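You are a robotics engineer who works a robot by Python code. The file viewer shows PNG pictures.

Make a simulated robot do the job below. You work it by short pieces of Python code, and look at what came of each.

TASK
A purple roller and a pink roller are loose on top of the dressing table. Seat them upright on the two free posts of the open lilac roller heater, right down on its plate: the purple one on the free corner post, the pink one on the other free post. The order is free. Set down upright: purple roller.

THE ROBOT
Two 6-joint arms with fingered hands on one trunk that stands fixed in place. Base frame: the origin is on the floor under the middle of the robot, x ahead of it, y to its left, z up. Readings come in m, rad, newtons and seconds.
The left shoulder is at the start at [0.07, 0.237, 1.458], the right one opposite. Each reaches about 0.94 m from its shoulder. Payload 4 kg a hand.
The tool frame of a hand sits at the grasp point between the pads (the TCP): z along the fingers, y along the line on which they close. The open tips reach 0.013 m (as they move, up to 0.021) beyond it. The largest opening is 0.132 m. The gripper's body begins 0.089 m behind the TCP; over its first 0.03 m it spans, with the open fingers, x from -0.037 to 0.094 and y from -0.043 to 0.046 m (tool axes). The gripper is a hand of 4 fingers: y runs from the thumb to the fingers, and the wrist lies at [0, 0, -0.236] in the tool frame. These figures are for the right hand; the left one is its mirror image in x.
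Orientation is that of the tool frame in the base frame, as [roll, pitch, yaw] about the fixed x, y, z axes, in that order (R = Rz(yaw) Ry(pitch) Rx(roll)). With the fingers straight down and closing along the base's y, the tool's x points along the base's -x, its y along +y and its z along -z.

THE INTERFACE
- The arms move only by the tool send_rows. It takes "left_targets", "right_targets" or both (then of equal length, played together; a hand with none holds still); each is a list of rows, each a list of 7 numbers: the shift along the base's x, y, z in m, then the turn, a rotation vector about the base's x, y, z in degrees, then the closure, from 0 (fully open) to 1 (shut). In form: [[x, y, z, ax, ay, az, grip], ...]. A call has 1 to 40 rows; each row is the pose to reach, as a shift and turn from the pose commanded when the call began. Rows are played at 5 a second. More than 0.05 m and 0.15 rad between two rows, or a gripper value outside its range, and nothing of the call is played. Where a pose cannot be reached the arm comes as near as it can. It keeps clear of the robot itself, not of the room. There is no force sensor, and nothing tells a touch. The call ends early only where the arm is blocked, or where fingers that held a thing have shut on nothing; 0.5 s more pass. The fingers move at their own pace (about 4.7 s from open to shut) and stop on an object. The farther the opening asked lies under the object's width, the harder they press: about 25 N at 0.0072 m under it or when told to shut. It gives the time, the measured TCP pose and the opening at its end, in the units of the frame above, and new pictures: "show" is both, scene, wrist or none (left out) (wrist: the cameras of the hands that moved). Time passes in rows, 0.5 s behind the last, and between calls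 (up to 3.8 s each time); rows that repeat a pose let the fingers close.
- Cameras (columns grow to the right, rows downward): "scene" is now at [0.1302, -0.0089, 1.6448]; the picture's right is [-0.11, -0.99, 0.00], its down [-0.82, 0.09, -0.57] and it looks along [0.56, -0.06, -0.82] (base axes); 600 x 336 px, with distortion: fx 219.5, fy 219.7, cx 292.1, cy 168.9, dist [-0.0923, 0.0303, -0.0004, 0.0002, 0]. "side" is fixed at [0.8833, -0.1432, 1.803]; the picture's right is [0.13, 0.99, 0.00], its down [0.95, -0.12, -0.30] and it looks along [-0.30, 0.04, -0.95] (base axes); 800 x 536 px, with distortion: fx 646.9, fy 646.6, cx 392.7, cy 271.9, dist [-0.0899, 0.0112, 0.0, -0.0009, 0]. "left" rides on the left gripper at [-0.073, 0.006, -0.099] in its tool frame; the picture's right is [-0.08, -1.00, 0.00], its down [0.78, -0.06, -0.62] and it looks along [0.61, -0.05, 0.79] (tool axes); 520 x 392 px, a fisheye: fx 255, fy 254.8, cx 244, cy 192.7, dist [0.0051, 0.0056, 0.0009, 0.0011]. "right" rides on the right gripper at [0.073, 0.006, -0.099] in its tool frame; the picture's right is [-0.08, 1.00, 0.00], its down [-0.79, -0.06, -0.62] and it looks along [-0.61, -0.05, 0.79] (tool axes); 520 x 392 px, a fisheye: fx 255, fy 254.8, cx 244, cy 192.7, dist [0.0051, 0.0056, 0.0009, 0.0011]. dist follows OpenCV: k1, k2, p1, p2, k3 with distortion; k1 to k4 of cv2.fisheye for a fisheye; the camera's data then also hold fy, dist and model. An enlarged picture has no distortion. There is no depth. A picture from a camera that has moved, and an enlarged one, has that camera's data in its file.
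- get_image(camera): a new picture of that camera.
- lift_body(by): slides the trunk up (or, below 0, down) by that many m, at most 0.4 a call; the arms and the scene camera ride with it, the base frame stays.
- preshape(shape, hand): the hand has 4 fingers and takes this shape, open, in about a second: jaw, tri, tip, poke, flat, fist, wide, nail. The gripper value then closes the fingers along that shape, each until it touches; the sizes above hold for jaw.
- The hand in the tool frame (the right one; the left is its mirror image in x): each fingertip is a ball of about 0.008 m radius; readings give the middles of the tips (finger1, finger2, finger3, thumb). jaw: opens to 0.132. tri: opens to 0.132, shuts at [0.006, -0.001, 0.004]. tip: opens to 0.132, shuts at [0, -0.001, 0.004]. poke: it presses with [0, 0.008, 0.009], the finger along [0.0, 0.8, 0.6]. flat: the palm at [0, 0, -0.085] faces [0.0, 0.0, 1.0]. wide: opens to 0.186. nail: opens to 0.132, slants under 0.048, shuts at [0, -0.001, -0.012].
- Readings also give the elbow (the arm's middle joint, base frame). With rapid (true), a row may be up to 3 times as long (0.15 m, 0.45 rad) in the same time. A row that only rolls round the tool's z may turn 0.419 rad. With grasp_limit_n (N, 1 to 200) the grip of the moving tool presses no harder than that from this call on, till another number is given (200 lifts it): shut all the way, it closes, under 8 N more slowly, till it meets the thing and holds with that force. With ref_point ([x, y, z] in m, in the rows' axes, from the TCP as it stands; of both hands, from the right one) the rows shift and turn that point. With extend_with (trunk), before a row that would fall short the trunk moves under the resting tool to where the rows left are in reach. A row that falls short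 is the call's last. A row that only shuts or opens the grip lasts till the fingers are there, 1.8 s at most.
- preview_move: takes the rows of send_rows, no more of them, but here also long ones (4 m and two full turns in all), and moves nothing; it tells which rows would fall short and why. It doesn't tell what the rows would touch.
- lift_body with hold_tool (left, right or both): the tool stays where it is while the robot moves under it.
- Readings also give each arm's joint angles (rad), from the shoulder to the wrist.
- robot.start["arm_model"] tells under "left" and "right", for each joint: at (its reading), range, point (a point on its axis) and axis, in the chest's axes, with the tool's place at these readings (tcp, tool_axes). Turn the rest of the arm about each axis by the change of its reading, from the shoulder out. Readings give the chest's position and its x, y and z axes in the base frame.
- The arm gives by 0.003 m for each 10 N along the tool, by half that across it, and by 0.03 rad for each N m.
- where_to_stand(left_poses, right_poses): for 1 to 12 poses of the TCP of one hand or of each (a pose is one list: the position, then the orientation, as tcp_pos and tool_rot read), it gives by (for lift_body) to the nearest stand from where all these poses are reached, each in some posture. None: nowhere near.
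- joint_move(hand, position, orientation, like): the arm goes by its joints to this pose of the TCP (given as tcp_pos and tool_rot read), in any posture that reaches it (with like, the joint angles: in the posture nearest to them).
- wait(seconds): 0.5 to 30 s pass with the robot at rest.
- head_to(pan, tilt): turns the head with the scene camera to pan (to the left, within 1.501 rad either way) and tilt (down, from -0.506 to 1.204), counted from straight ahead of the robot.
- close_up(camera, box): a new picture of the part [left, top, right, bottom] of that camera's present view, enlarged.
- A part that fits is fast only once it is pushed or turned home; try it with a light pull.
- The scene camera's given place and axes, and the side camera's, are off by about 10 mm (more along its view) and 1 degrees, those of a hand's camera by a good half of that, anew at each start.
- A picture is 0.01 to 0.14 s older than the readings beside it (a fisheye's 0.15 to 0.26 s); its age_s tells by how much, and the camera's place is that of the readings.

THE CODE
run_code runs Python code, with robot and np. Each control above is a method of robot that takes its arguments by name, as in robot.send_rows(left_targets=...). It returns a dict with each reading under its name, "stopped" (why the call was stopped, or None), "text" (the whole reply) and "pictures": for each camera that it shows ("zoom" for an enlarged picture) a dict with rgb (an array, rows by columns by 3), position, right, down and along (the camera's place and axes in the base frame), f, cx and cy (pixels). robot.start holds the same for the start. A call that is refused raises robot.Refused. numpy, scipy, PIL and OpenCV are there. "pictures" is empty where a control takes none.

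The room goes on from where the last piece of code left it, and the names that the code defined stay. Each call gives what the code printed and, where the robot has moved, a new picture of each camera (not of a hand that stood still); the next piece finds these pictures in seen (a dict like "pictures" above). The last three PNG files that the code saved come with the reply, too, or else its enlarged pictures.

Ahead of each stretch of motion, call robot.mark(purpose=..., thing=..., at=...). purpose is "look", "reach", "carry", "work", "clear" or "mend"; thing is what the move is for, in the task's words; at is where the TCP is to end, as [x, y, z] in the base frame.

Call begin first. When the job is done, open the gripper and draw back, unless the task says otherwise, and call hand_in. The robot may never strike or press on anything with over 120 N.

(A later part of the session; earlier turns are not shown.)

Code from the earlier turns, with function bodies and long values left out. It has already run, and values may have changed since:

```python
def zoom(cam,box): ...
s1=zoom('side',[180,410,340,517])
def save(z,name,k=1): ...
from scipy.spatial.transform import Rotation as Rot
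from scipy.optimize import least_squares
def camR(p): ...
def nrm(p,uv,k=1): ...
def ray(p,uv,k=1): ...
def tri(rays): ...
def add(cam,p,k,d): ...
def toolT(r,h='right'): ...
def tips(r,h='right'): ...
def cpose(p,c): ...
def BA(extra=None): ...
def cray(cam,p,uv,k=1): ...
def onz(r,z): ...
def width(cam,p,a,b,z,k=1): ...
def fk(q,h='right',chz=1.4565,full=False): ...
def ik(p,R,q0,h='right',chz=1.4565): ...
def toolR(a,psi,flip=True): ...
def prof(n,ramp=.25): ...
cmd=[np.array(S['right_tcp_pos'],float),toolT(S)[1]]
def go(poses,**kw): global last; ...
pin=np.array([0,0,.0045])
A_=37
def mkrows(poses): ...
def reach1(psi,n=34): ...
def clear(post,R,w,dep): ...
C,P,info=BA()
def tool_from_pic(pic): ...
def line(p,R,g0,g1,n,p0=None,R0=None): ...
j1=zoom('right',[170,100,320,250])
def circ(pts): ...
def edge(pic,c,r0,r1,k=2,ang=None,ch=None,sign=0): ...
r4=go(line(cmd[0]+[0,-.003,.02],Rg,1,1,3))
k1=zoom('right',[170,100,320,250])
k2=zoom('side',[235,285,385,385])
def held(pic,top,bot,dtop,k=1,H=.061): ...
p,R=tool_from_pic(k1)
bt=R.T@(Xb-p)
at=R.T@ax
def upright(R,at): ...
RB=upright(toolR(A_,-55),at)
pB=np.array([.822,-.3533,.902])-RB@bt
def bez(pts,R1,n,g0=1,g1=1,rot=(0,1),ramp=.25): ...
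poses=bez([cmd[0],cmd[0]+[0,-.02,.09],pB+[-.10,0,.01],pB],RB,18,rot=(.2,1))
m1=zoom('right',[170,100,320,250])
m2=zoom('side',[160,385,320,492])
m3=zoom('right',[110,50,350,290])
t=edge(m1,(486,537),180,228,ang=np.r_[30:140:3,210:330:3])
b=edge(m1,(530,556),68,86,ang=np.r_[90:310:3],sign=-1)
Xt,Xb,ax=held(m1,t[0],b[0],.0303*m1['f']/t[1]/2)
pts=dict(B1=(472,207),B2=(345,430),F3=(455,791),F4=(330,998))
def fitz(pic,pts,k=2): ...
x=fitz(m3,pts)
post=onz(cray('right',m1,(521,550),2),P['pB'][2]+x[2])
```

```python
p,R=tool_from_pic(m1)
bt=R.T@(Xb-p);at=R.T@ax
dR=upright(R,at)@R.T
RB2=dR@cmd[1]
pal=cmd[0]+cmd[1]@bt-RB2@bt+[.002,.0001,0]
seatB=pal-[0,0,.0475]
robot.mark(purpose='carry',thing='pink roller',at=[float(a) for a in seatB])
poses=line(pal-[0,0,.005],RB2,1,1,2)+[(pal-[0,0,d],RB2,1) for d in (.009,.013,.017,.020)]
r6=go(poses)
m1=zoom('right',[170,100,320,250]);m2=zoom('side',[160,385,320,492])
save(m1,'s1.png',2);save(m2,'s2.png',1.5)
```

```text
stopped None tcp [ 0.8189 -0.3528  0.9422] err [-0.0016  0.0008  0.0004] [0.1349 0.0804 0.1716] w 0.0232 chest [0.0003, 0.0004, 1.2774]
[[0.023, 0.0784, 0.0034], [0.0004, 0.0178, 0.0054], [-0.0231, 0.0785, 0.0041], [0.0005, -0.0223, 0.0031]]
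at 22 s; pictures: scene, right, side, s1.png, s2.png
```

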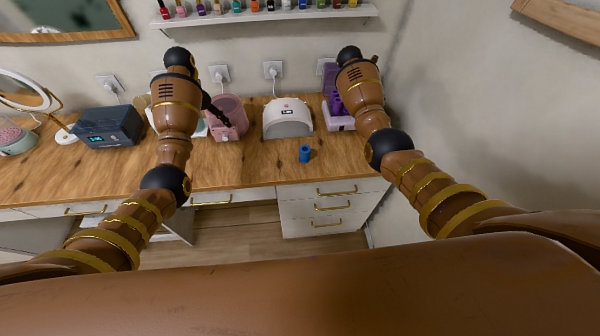

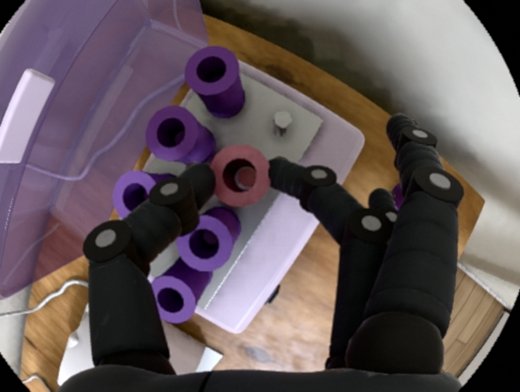

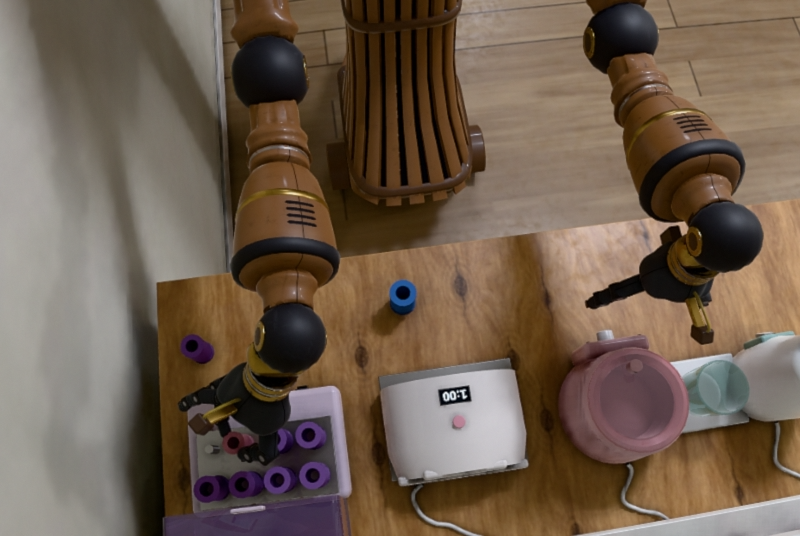

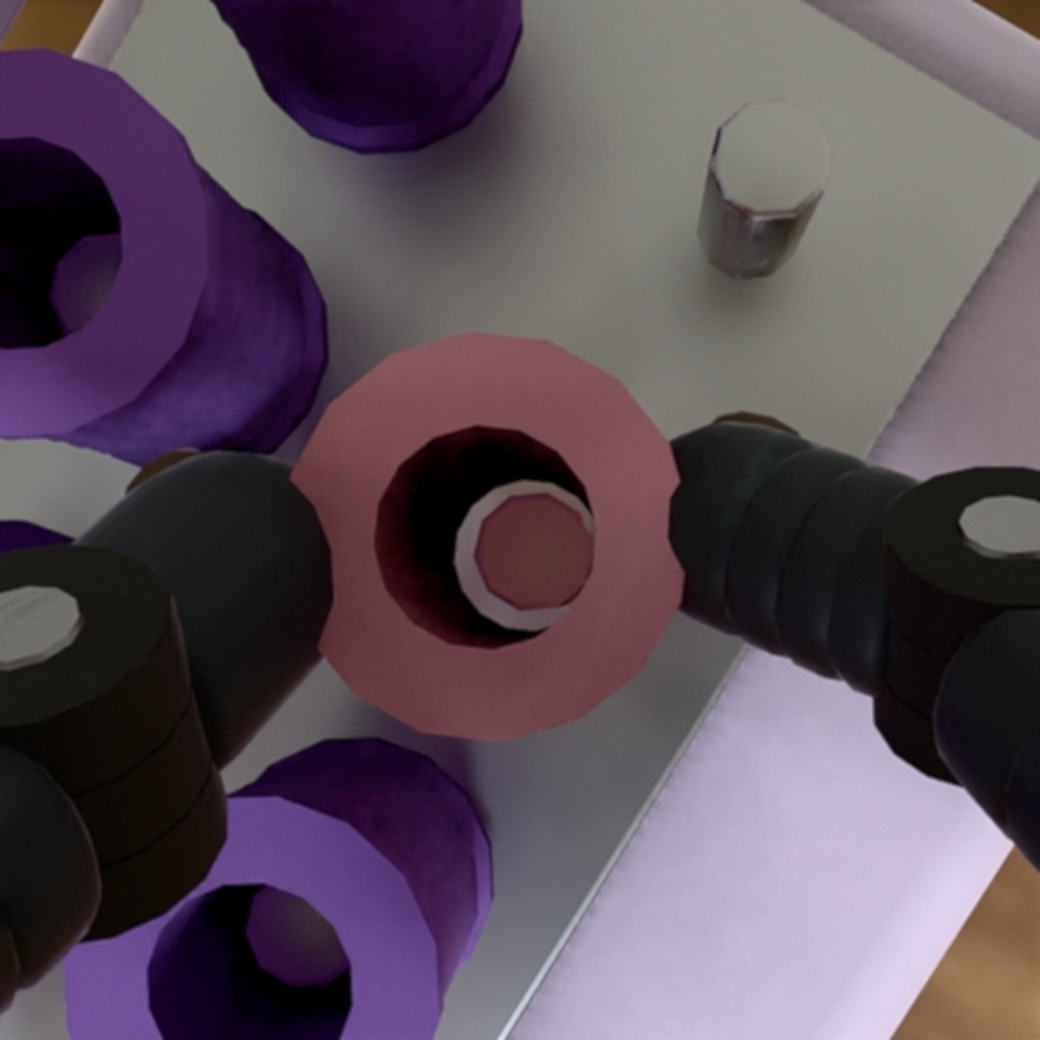

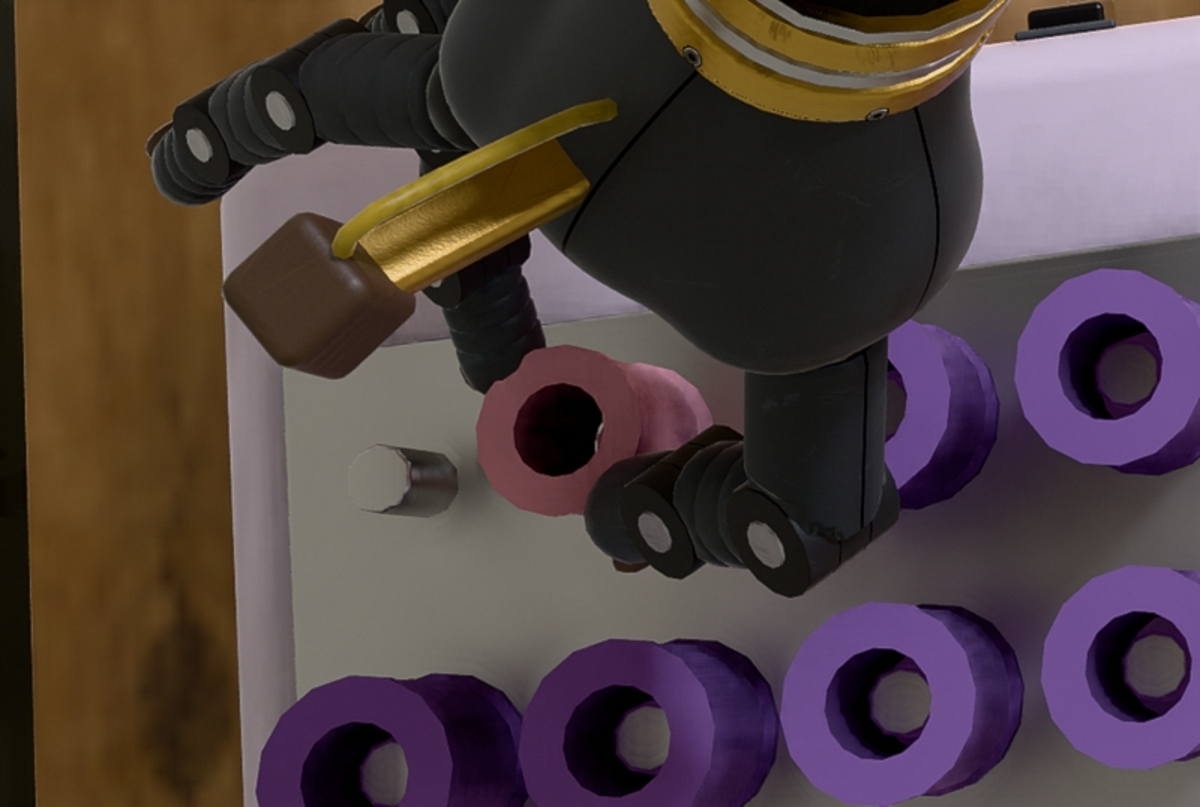

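```python
seatB=pal+[-.0002,-.0005,-.0478]
r7=go(line(seatB,RB2,1,1,6))
m1=zoom('right',[170,100,320,250]);m2=zoom('side',[160,385,320,492]);m3=zoom('right',[90,20,370,300])
save(m1,'s1.png',2);save(m2,'s2.png',1.5);save(m3,'s3.png',2)
print(edge(m1,(486,537),180,228,ang=np.r_[30:140:3,210:330:3]))
```

```text
stopped None tcp [ 0.8183 -0.3526  0.9142] err [-0.002   0.0015  0.0002] [0.0401 0.016  0.2289] w 0.0232 chest [0.0004, 0.0004, 1.2774]
[[0.023, 0.0784, 0.0034], [0.0004, 0.0178, 0.0054], [-0.0231, 0.0785, 0.0041], [0.0005, -0.0223, 0.0031]]
(array([242.5261, 267.9248]), np.float64(101.59255726121789))
at 24 s; pictures: scene, right, side, s1.png, s2.png, s3.png
```

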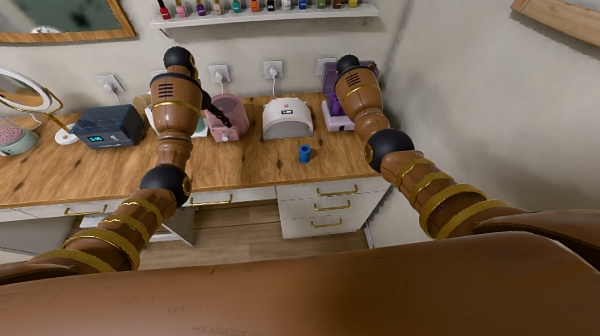

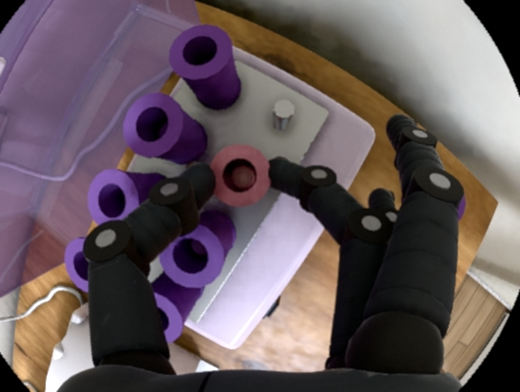

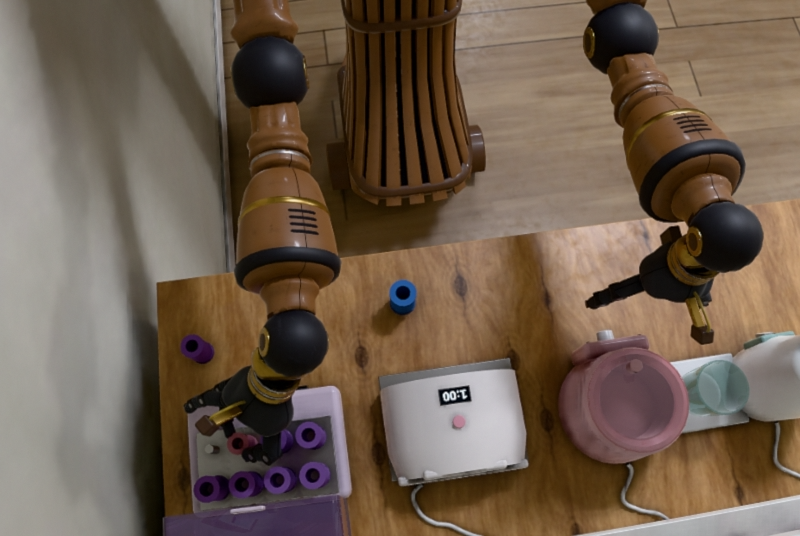

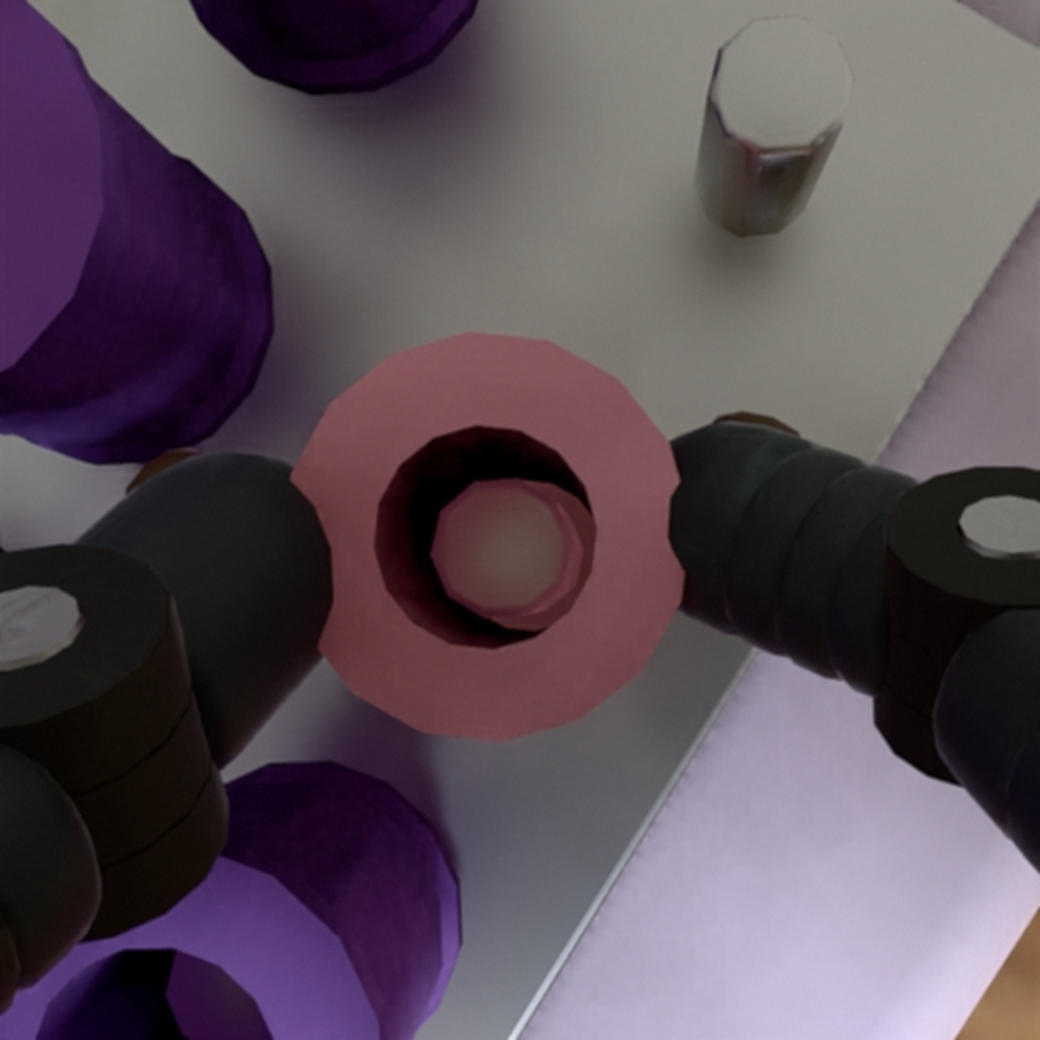

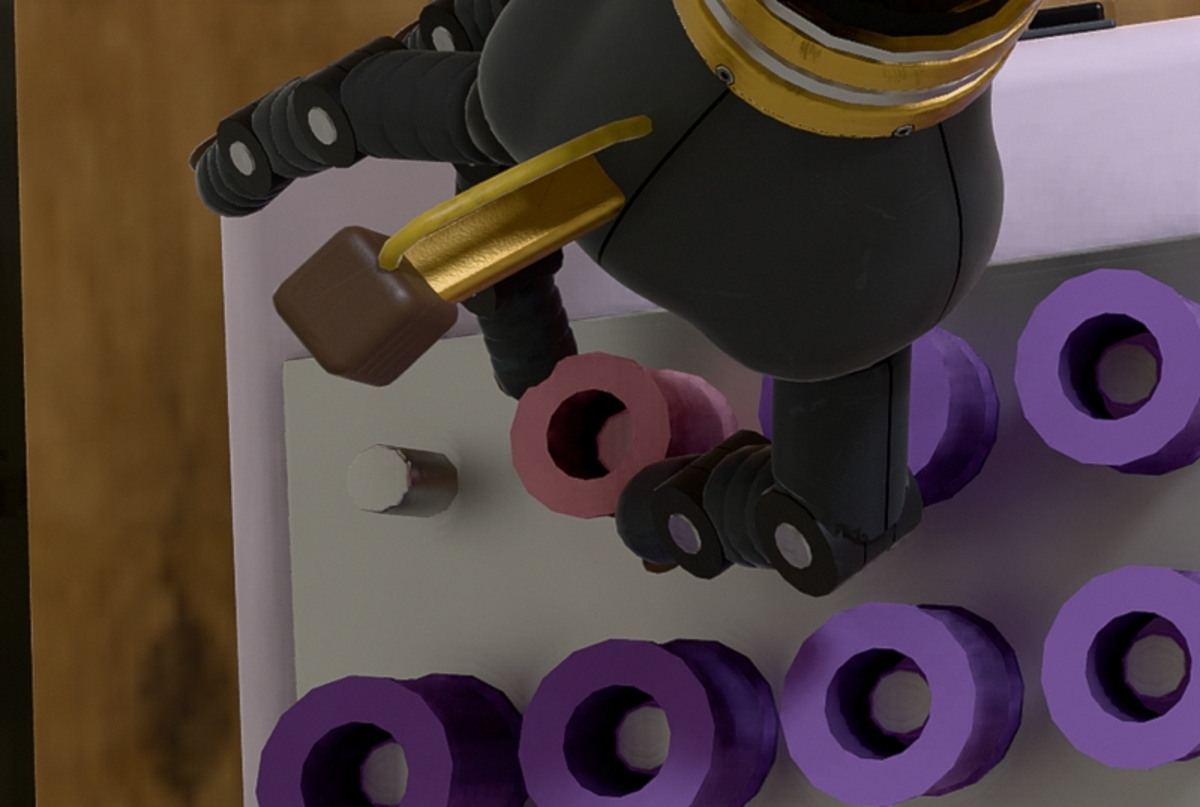

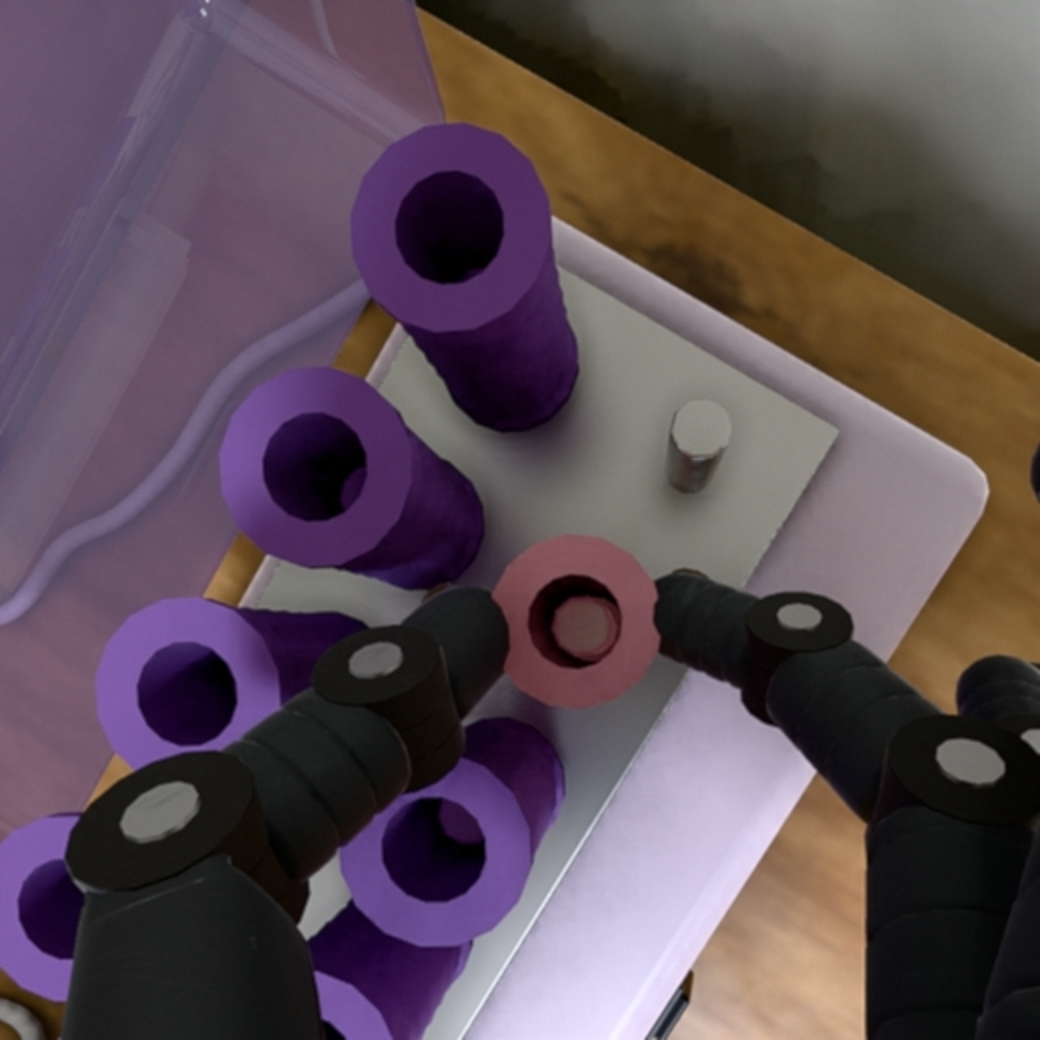

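```python
x=fitz(m3,dict(B1=(449,227),B2=(315,467),B3=(186,694),F3=(434,850)))
t=edge(m1,(486,537),180,228,ang=np.r_[30:140:3,210:330:3])
e=edge(m2,(590,435),70,92,k=1.5,ang=np.r_[90:200:3,250:300:3]);e4=edge(m2,(1111,367),88,108,k=1.5,ang=np.r_[90:290:3])
def dia(cam,pic,e,z):
    return np.mean([width(cam,pic,e[0]-e[1]*np.array(d),e[0]+e[1]*np.array(d),z) for d in ((1,0),(0,1))])
D=dia('side',m2,e,.917);print('D pink',D,'D F',dia('side',m2,e4,.917))
for d in (D,.0303):
    Xt,_,_=held(m1,t[0],t[0],d*m1['f']/t[1]/2);print(Xt,'top diff',Xt[2]-P['F3'][2]-x[2])
print('rise of tcp',tool_from_pic(m1)[0][2]-tool_from_pic(j1)[0][2],'rise of bottom',(tool_from_pic(m1)[0]+tool_from_pic(m1)[1]@bt)[2]-(tool_from_pic(j1)[0]+tool_from_pic(j1)[1]@bt)[2],'plate-table',P['F3'][2]-P['pink'][2])
n1=zoom('scene',[315,85,385,140]);save(n1,'s1.png',2)
```

```text
[ 0.0011 -0.0024 -0.0014] 0.00018221941027916477
D pink 0.03075761377522021 D F 0.03669055329409837
[ 0.8233 -0.3561  0.9149] top diff -0.0007183682247909895
[ 0.8231 -0.3561  0.9168] top diff 0.001124909466626577
rise of tcp 0.05674037975991364 rise of bottom 0.05680384287196305 plate-table 0.052841097521093894
at 24 s; pictures: s1.png
```

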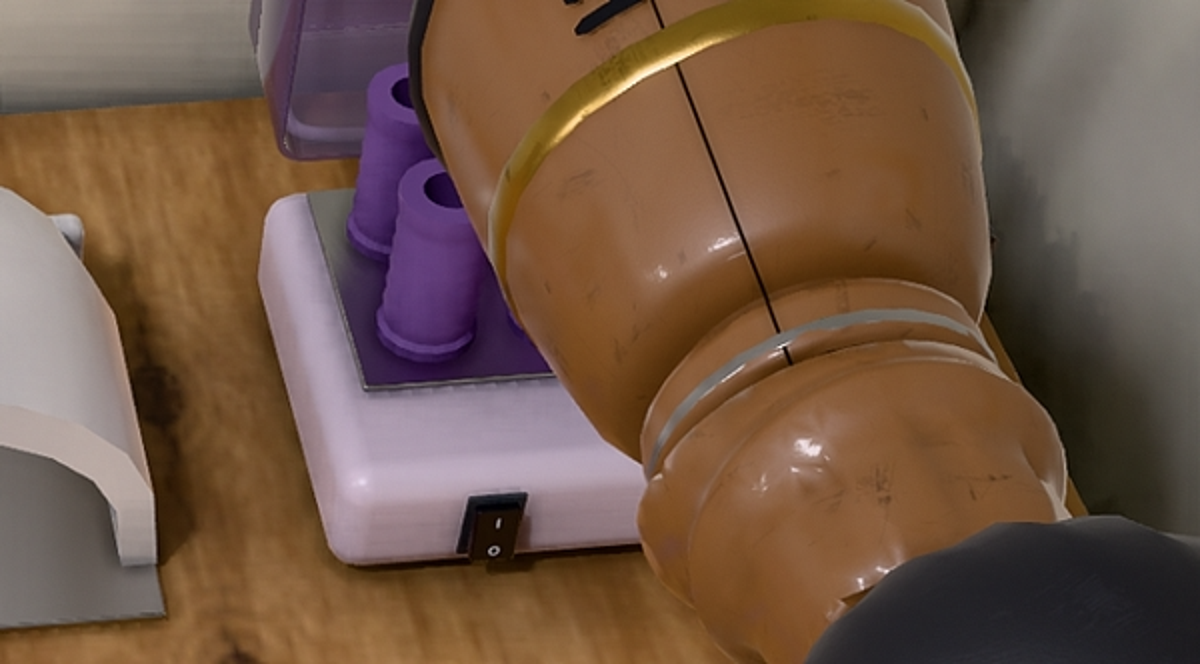

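```python
seatB=cmd[0]-[0,0,.003]
robot.mark(purpose='carry',thing='pink roller',at=[float(a) for a in seatB])
r8=go(line(seatB,RB2,1,1,2))
m1=zoom('right',[170,100,320,250]);m2=zoom('side',[160,385,320,492])
save(m1,'s1.png',2);save(m2,'s2.png',1.5)
print(edge(m1,(486,537),180,228,ang=np.r_[30:140:3,210:330:3]),e,edge(m2,(590,435),70,92,k=1.5,ang=np.r_[90:200:3,250:300:3]))
```

```text
stopped None tcp [ 0.8179 -0.3524  0.9123] err [-0.0024  0.0017  0.0013] [0.0401 0.016  0.1716] w 0.0232 chest [0.0003, 0.0004, 1.2774]
[[0.023, 0.0784, 0.0034], [0.0004, 0.0178, 0.0054], [-0.0231, 0.0785, 0.0041], [0.0005, -0.0223, 0.0031]]
(array([242.484 , 267.9105]), np.float64(101.58451461292854)) (array([395.4942, 290.5992]), np.float64(56.02055194278998)) (array([397.536 , 289.3256]), np.float64(55.82574085841833))
at 24 s; pictures: scene, side, s1.png, s2.png
```

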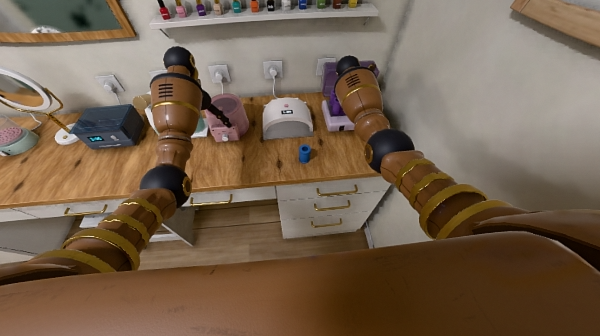

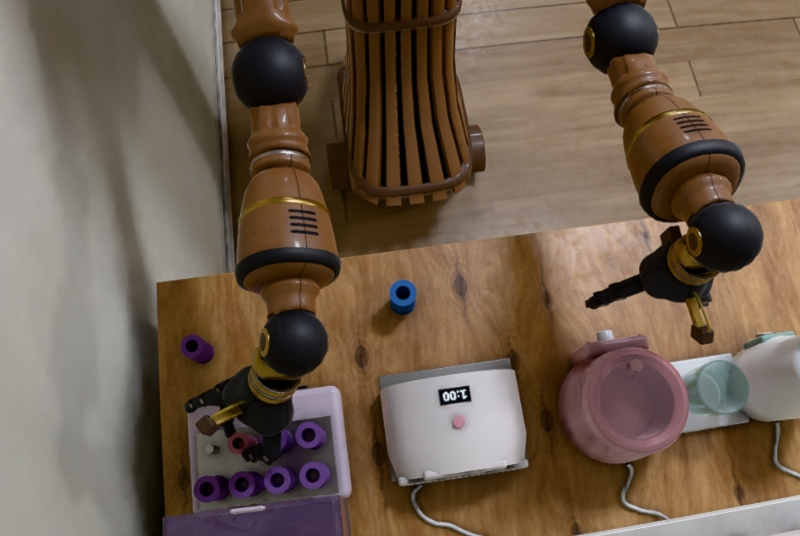

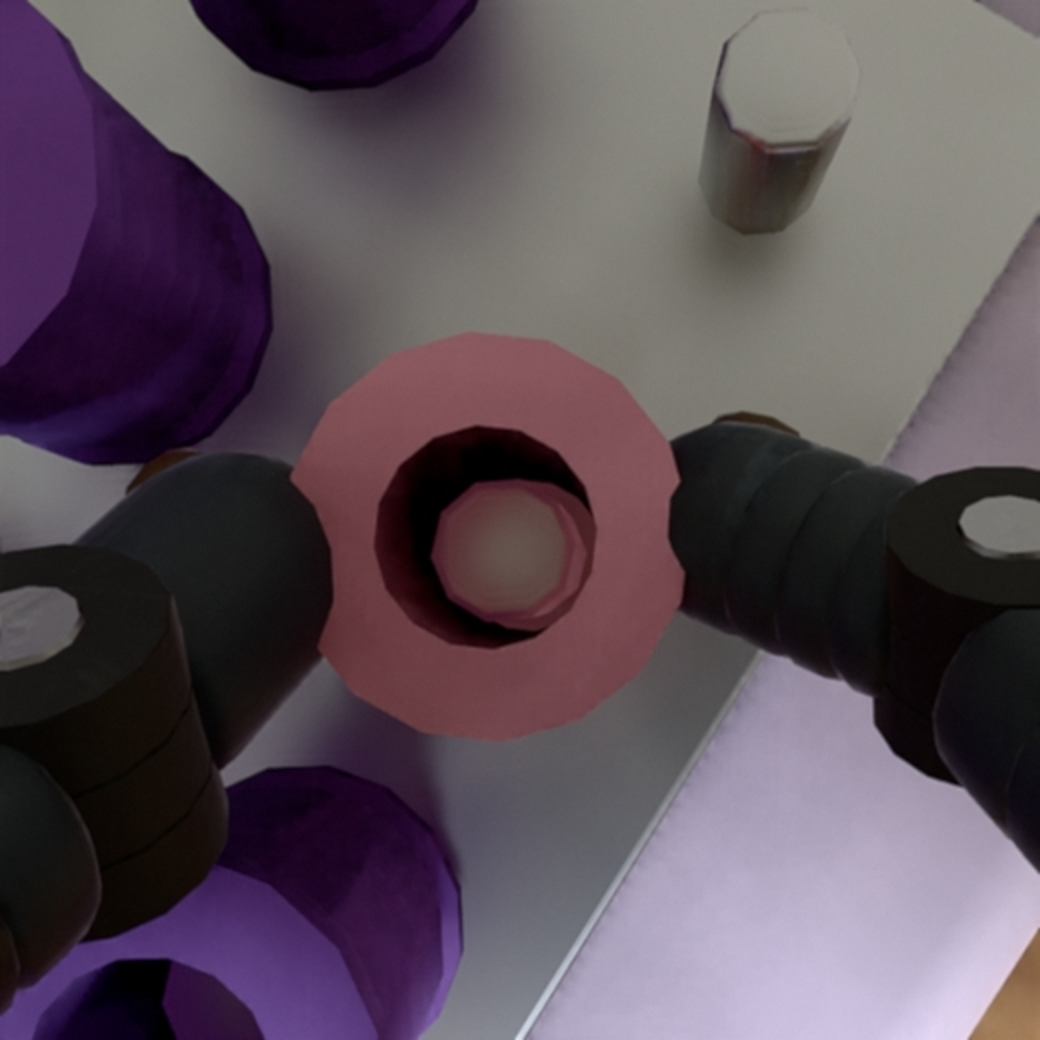

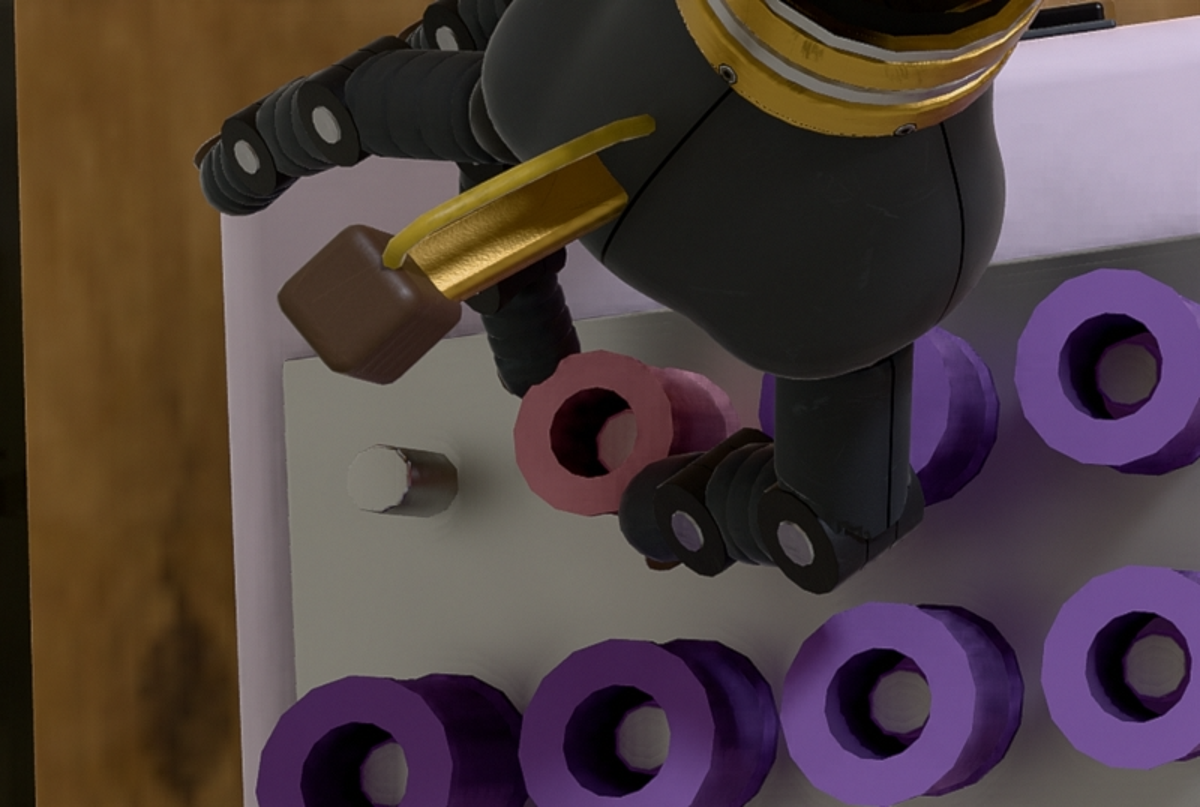

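```python
RP=toolR(A_,-50)
print(clear('pA',RP,.032,.006),clear('pA',RP,.045,.006),ik(np.r_[P['pA'][:2],.91]-RP@pin,RP,r8['right_joint angles'],chz=1.2774))
gP=np.r_[P['pur'][:2],0]-RP@pin+[.0005,-.0008,0];gP[2]=.8575
upB=cmd[0]+[0,0,.022]
robot.mark(purpose='clear',thing='pink roller',at=[float(a) for a in upB])
r9=go([(cmd[0],RB2,.70)]+line(upB,RB2,.70,.70,3))
m1=zoom('right',[170,100,320,250]);save(m1,'s1.png',1.5)
if r9['stopped'] is None and r9['right_grip_width']>.035:
    robot.mark(purpose='reach',thing='purple roller',at=[float(a) for a in gP])
    pre=gP+[0,0,.032]
    r10=go(bez([cmd[0],cmd[0]+[-.025,-.005,.02],pre+[.02,.01,.05],pre],RP,11,.70,.54))
    m2=zoom('right',[140,70,350,280]);m3=zoom('side',[130,300,360,520]);save(m2,'s2.png',2);save(m3,'s3.png',1.5)
```

```text
{'B1': 10.9, 'pB': 3.7} {'B1': 8.7, 'B2': 8.2, 'pB': 3.3} (array([ 1.0009,  0.0817,  0.    ,  0.6328, -0.4411, -1.1982,  2.4552]), np.float64(2.189017605125438e-08))
stopped None tcp [ 0.8184 -0.3535  0.9333] err [-0.0019  0.0006  0.0003] [0.1349 0.0804 0.2289] w 0.0401 chest [0.0004, 0.0004, 1.2774]
[[0.0233, 0.0973, -0.0076], [0.0001, 0.0269, 0.005], [-0.0232, 0.1007, -0.0092], [0.0001, -0.0297, 0.0027]]
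stopped None tcp [ 0.6626 -0.4235  0.89  ] err [-0.0017  0.001   0.0005] [ 0.0165  0.0492 -0.2688] w 0.0592 chest [0.0004, 0.0005, 1.2774]
[[0.0231, 0.0976, -0.0082], [0.0002, 0.0381, 0.005], [-0.0232, 0.1007, -0.0092], [-0.0003, -0.0385, 0.0021]]
at 29 s; pictures: scene, right, side, s1.png, s2.png, s3.png
```

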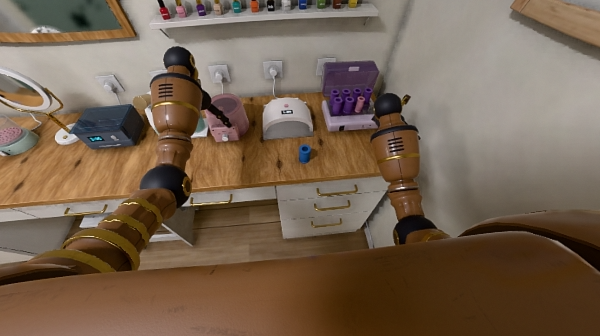

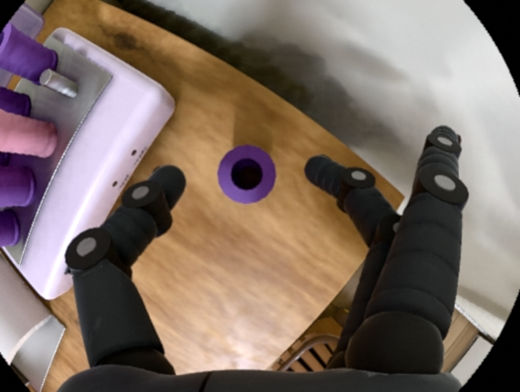

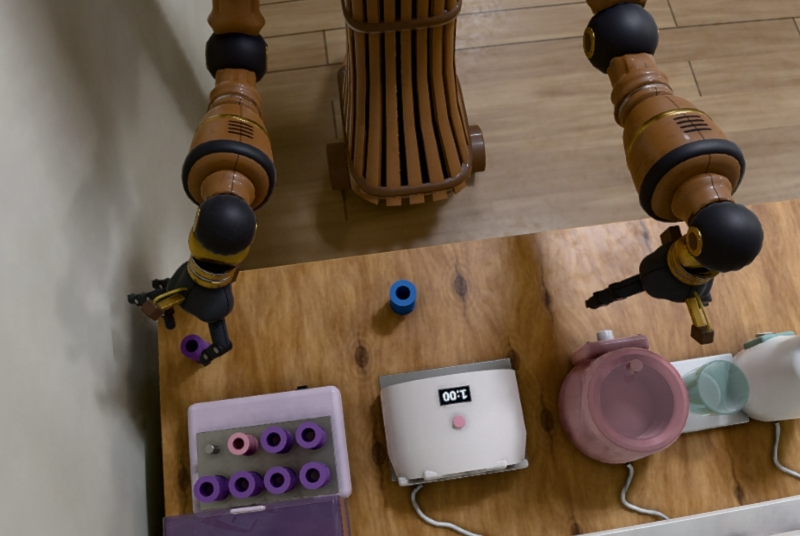

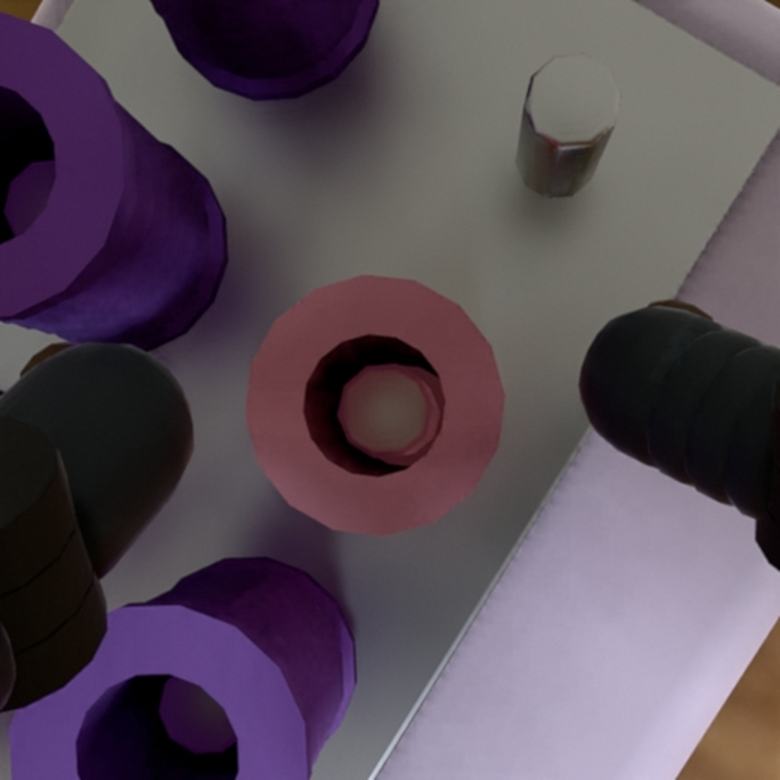

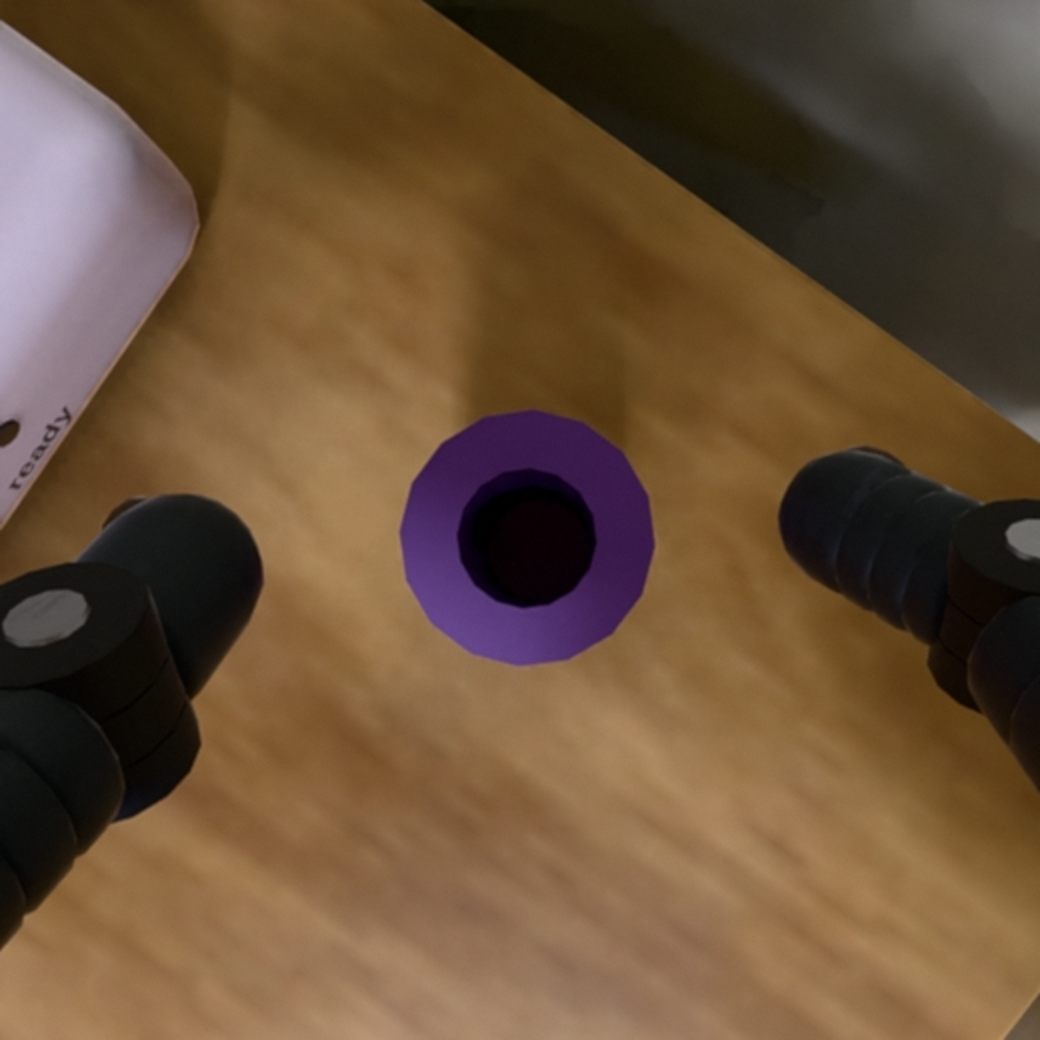

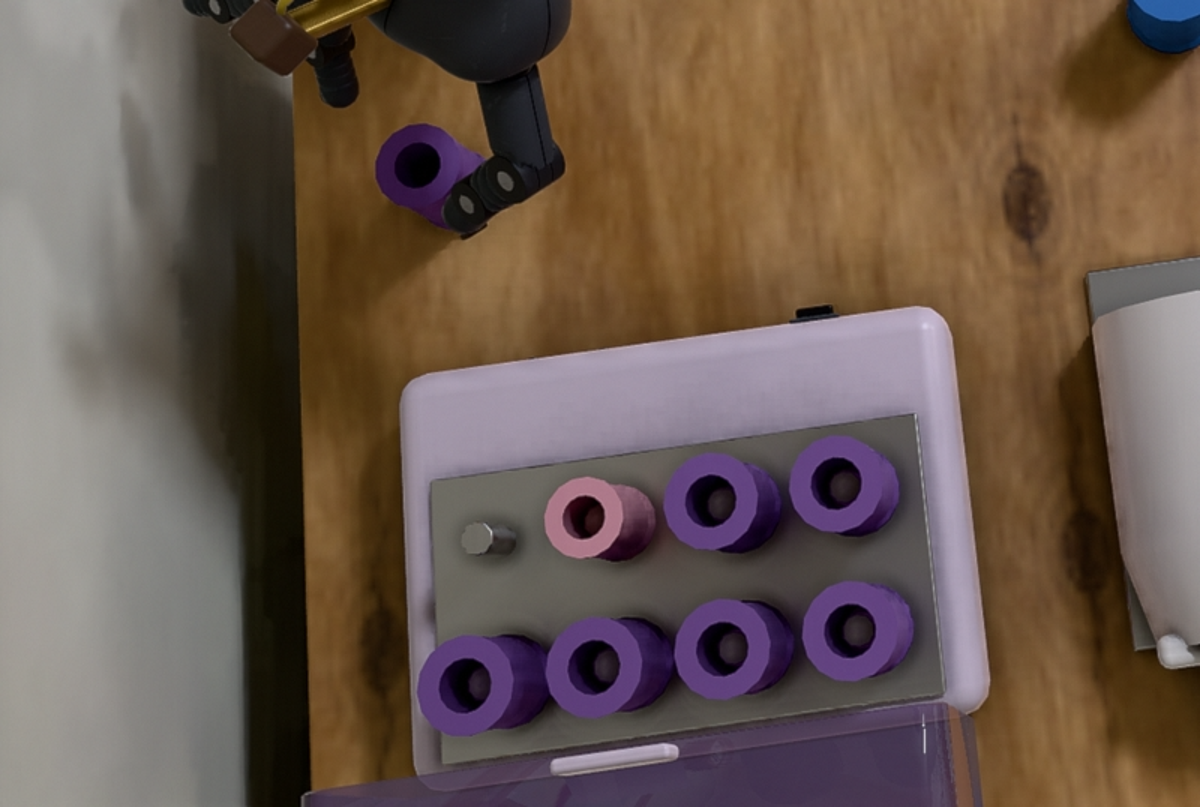

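```python
h=np.array([np.cos(np.radians(-50)),np.sin(np.radians(-50)),0])
gP=cmd[0]+.0017*h+.001*RP[:,1]-[0,0,.033]
robot.mark(purpose='reach',thing='purple roller',at=[float(a) for a in gP])
r11=go(line(gP,RP,.54,.63,5)+[(gP,RP,1.0)],grasp_limit_n=10)
j1=zoom('right',[170,100,320,250]);save(j1,'s1.png',2)
if .024<r11['right_grip_width']<.034:
    robot.mark(purpose='carry',thing='purple roller',at=[.819,-.400,.910])
    r12=go(line(cmd[0]+[.002,0,.02],RP,1,1,3))
    k1=zoom('right',[170,100,320,250]);save(k1,'s2.png',2)
n1=zoom('scene',[315,80,385,135]);save(n1,'s3.png',2)
```

```text
stopped None tcp [ 0.6619 -0.4265  0.8571] err [-0.0028 -0.      0.0006] [ 0.0165  0.0492 -0.2688] w 0.0291 chest [0.0003, 0.0004, 1.2774]
[[0.0225, 0.0917, -0.0031], [-0.0003, 0.0211, 0.0049], [-0.0227, 0.0908, -0.0018], [-0.0008, -0.0235, 0.0035]]
stopped None tcp [ 0.6644 -0.4263  0.8765] err [-0.0023  0.0002 -0.    ] [ 0.0165  0.0492 -0.2688] w 0.0285 chest [0.0003, 0.0003, 1.2774]
[[0.0238, 0.0809, 0.0024], [-0.0009, 0.02, 0.0047], [-0.0225, 0.0787, 0.0032], [-0.0008, -0.0235, 0.0035]]
at 33 s; pictures: scene, right, side, s1.png, s2.png, s3.png
```

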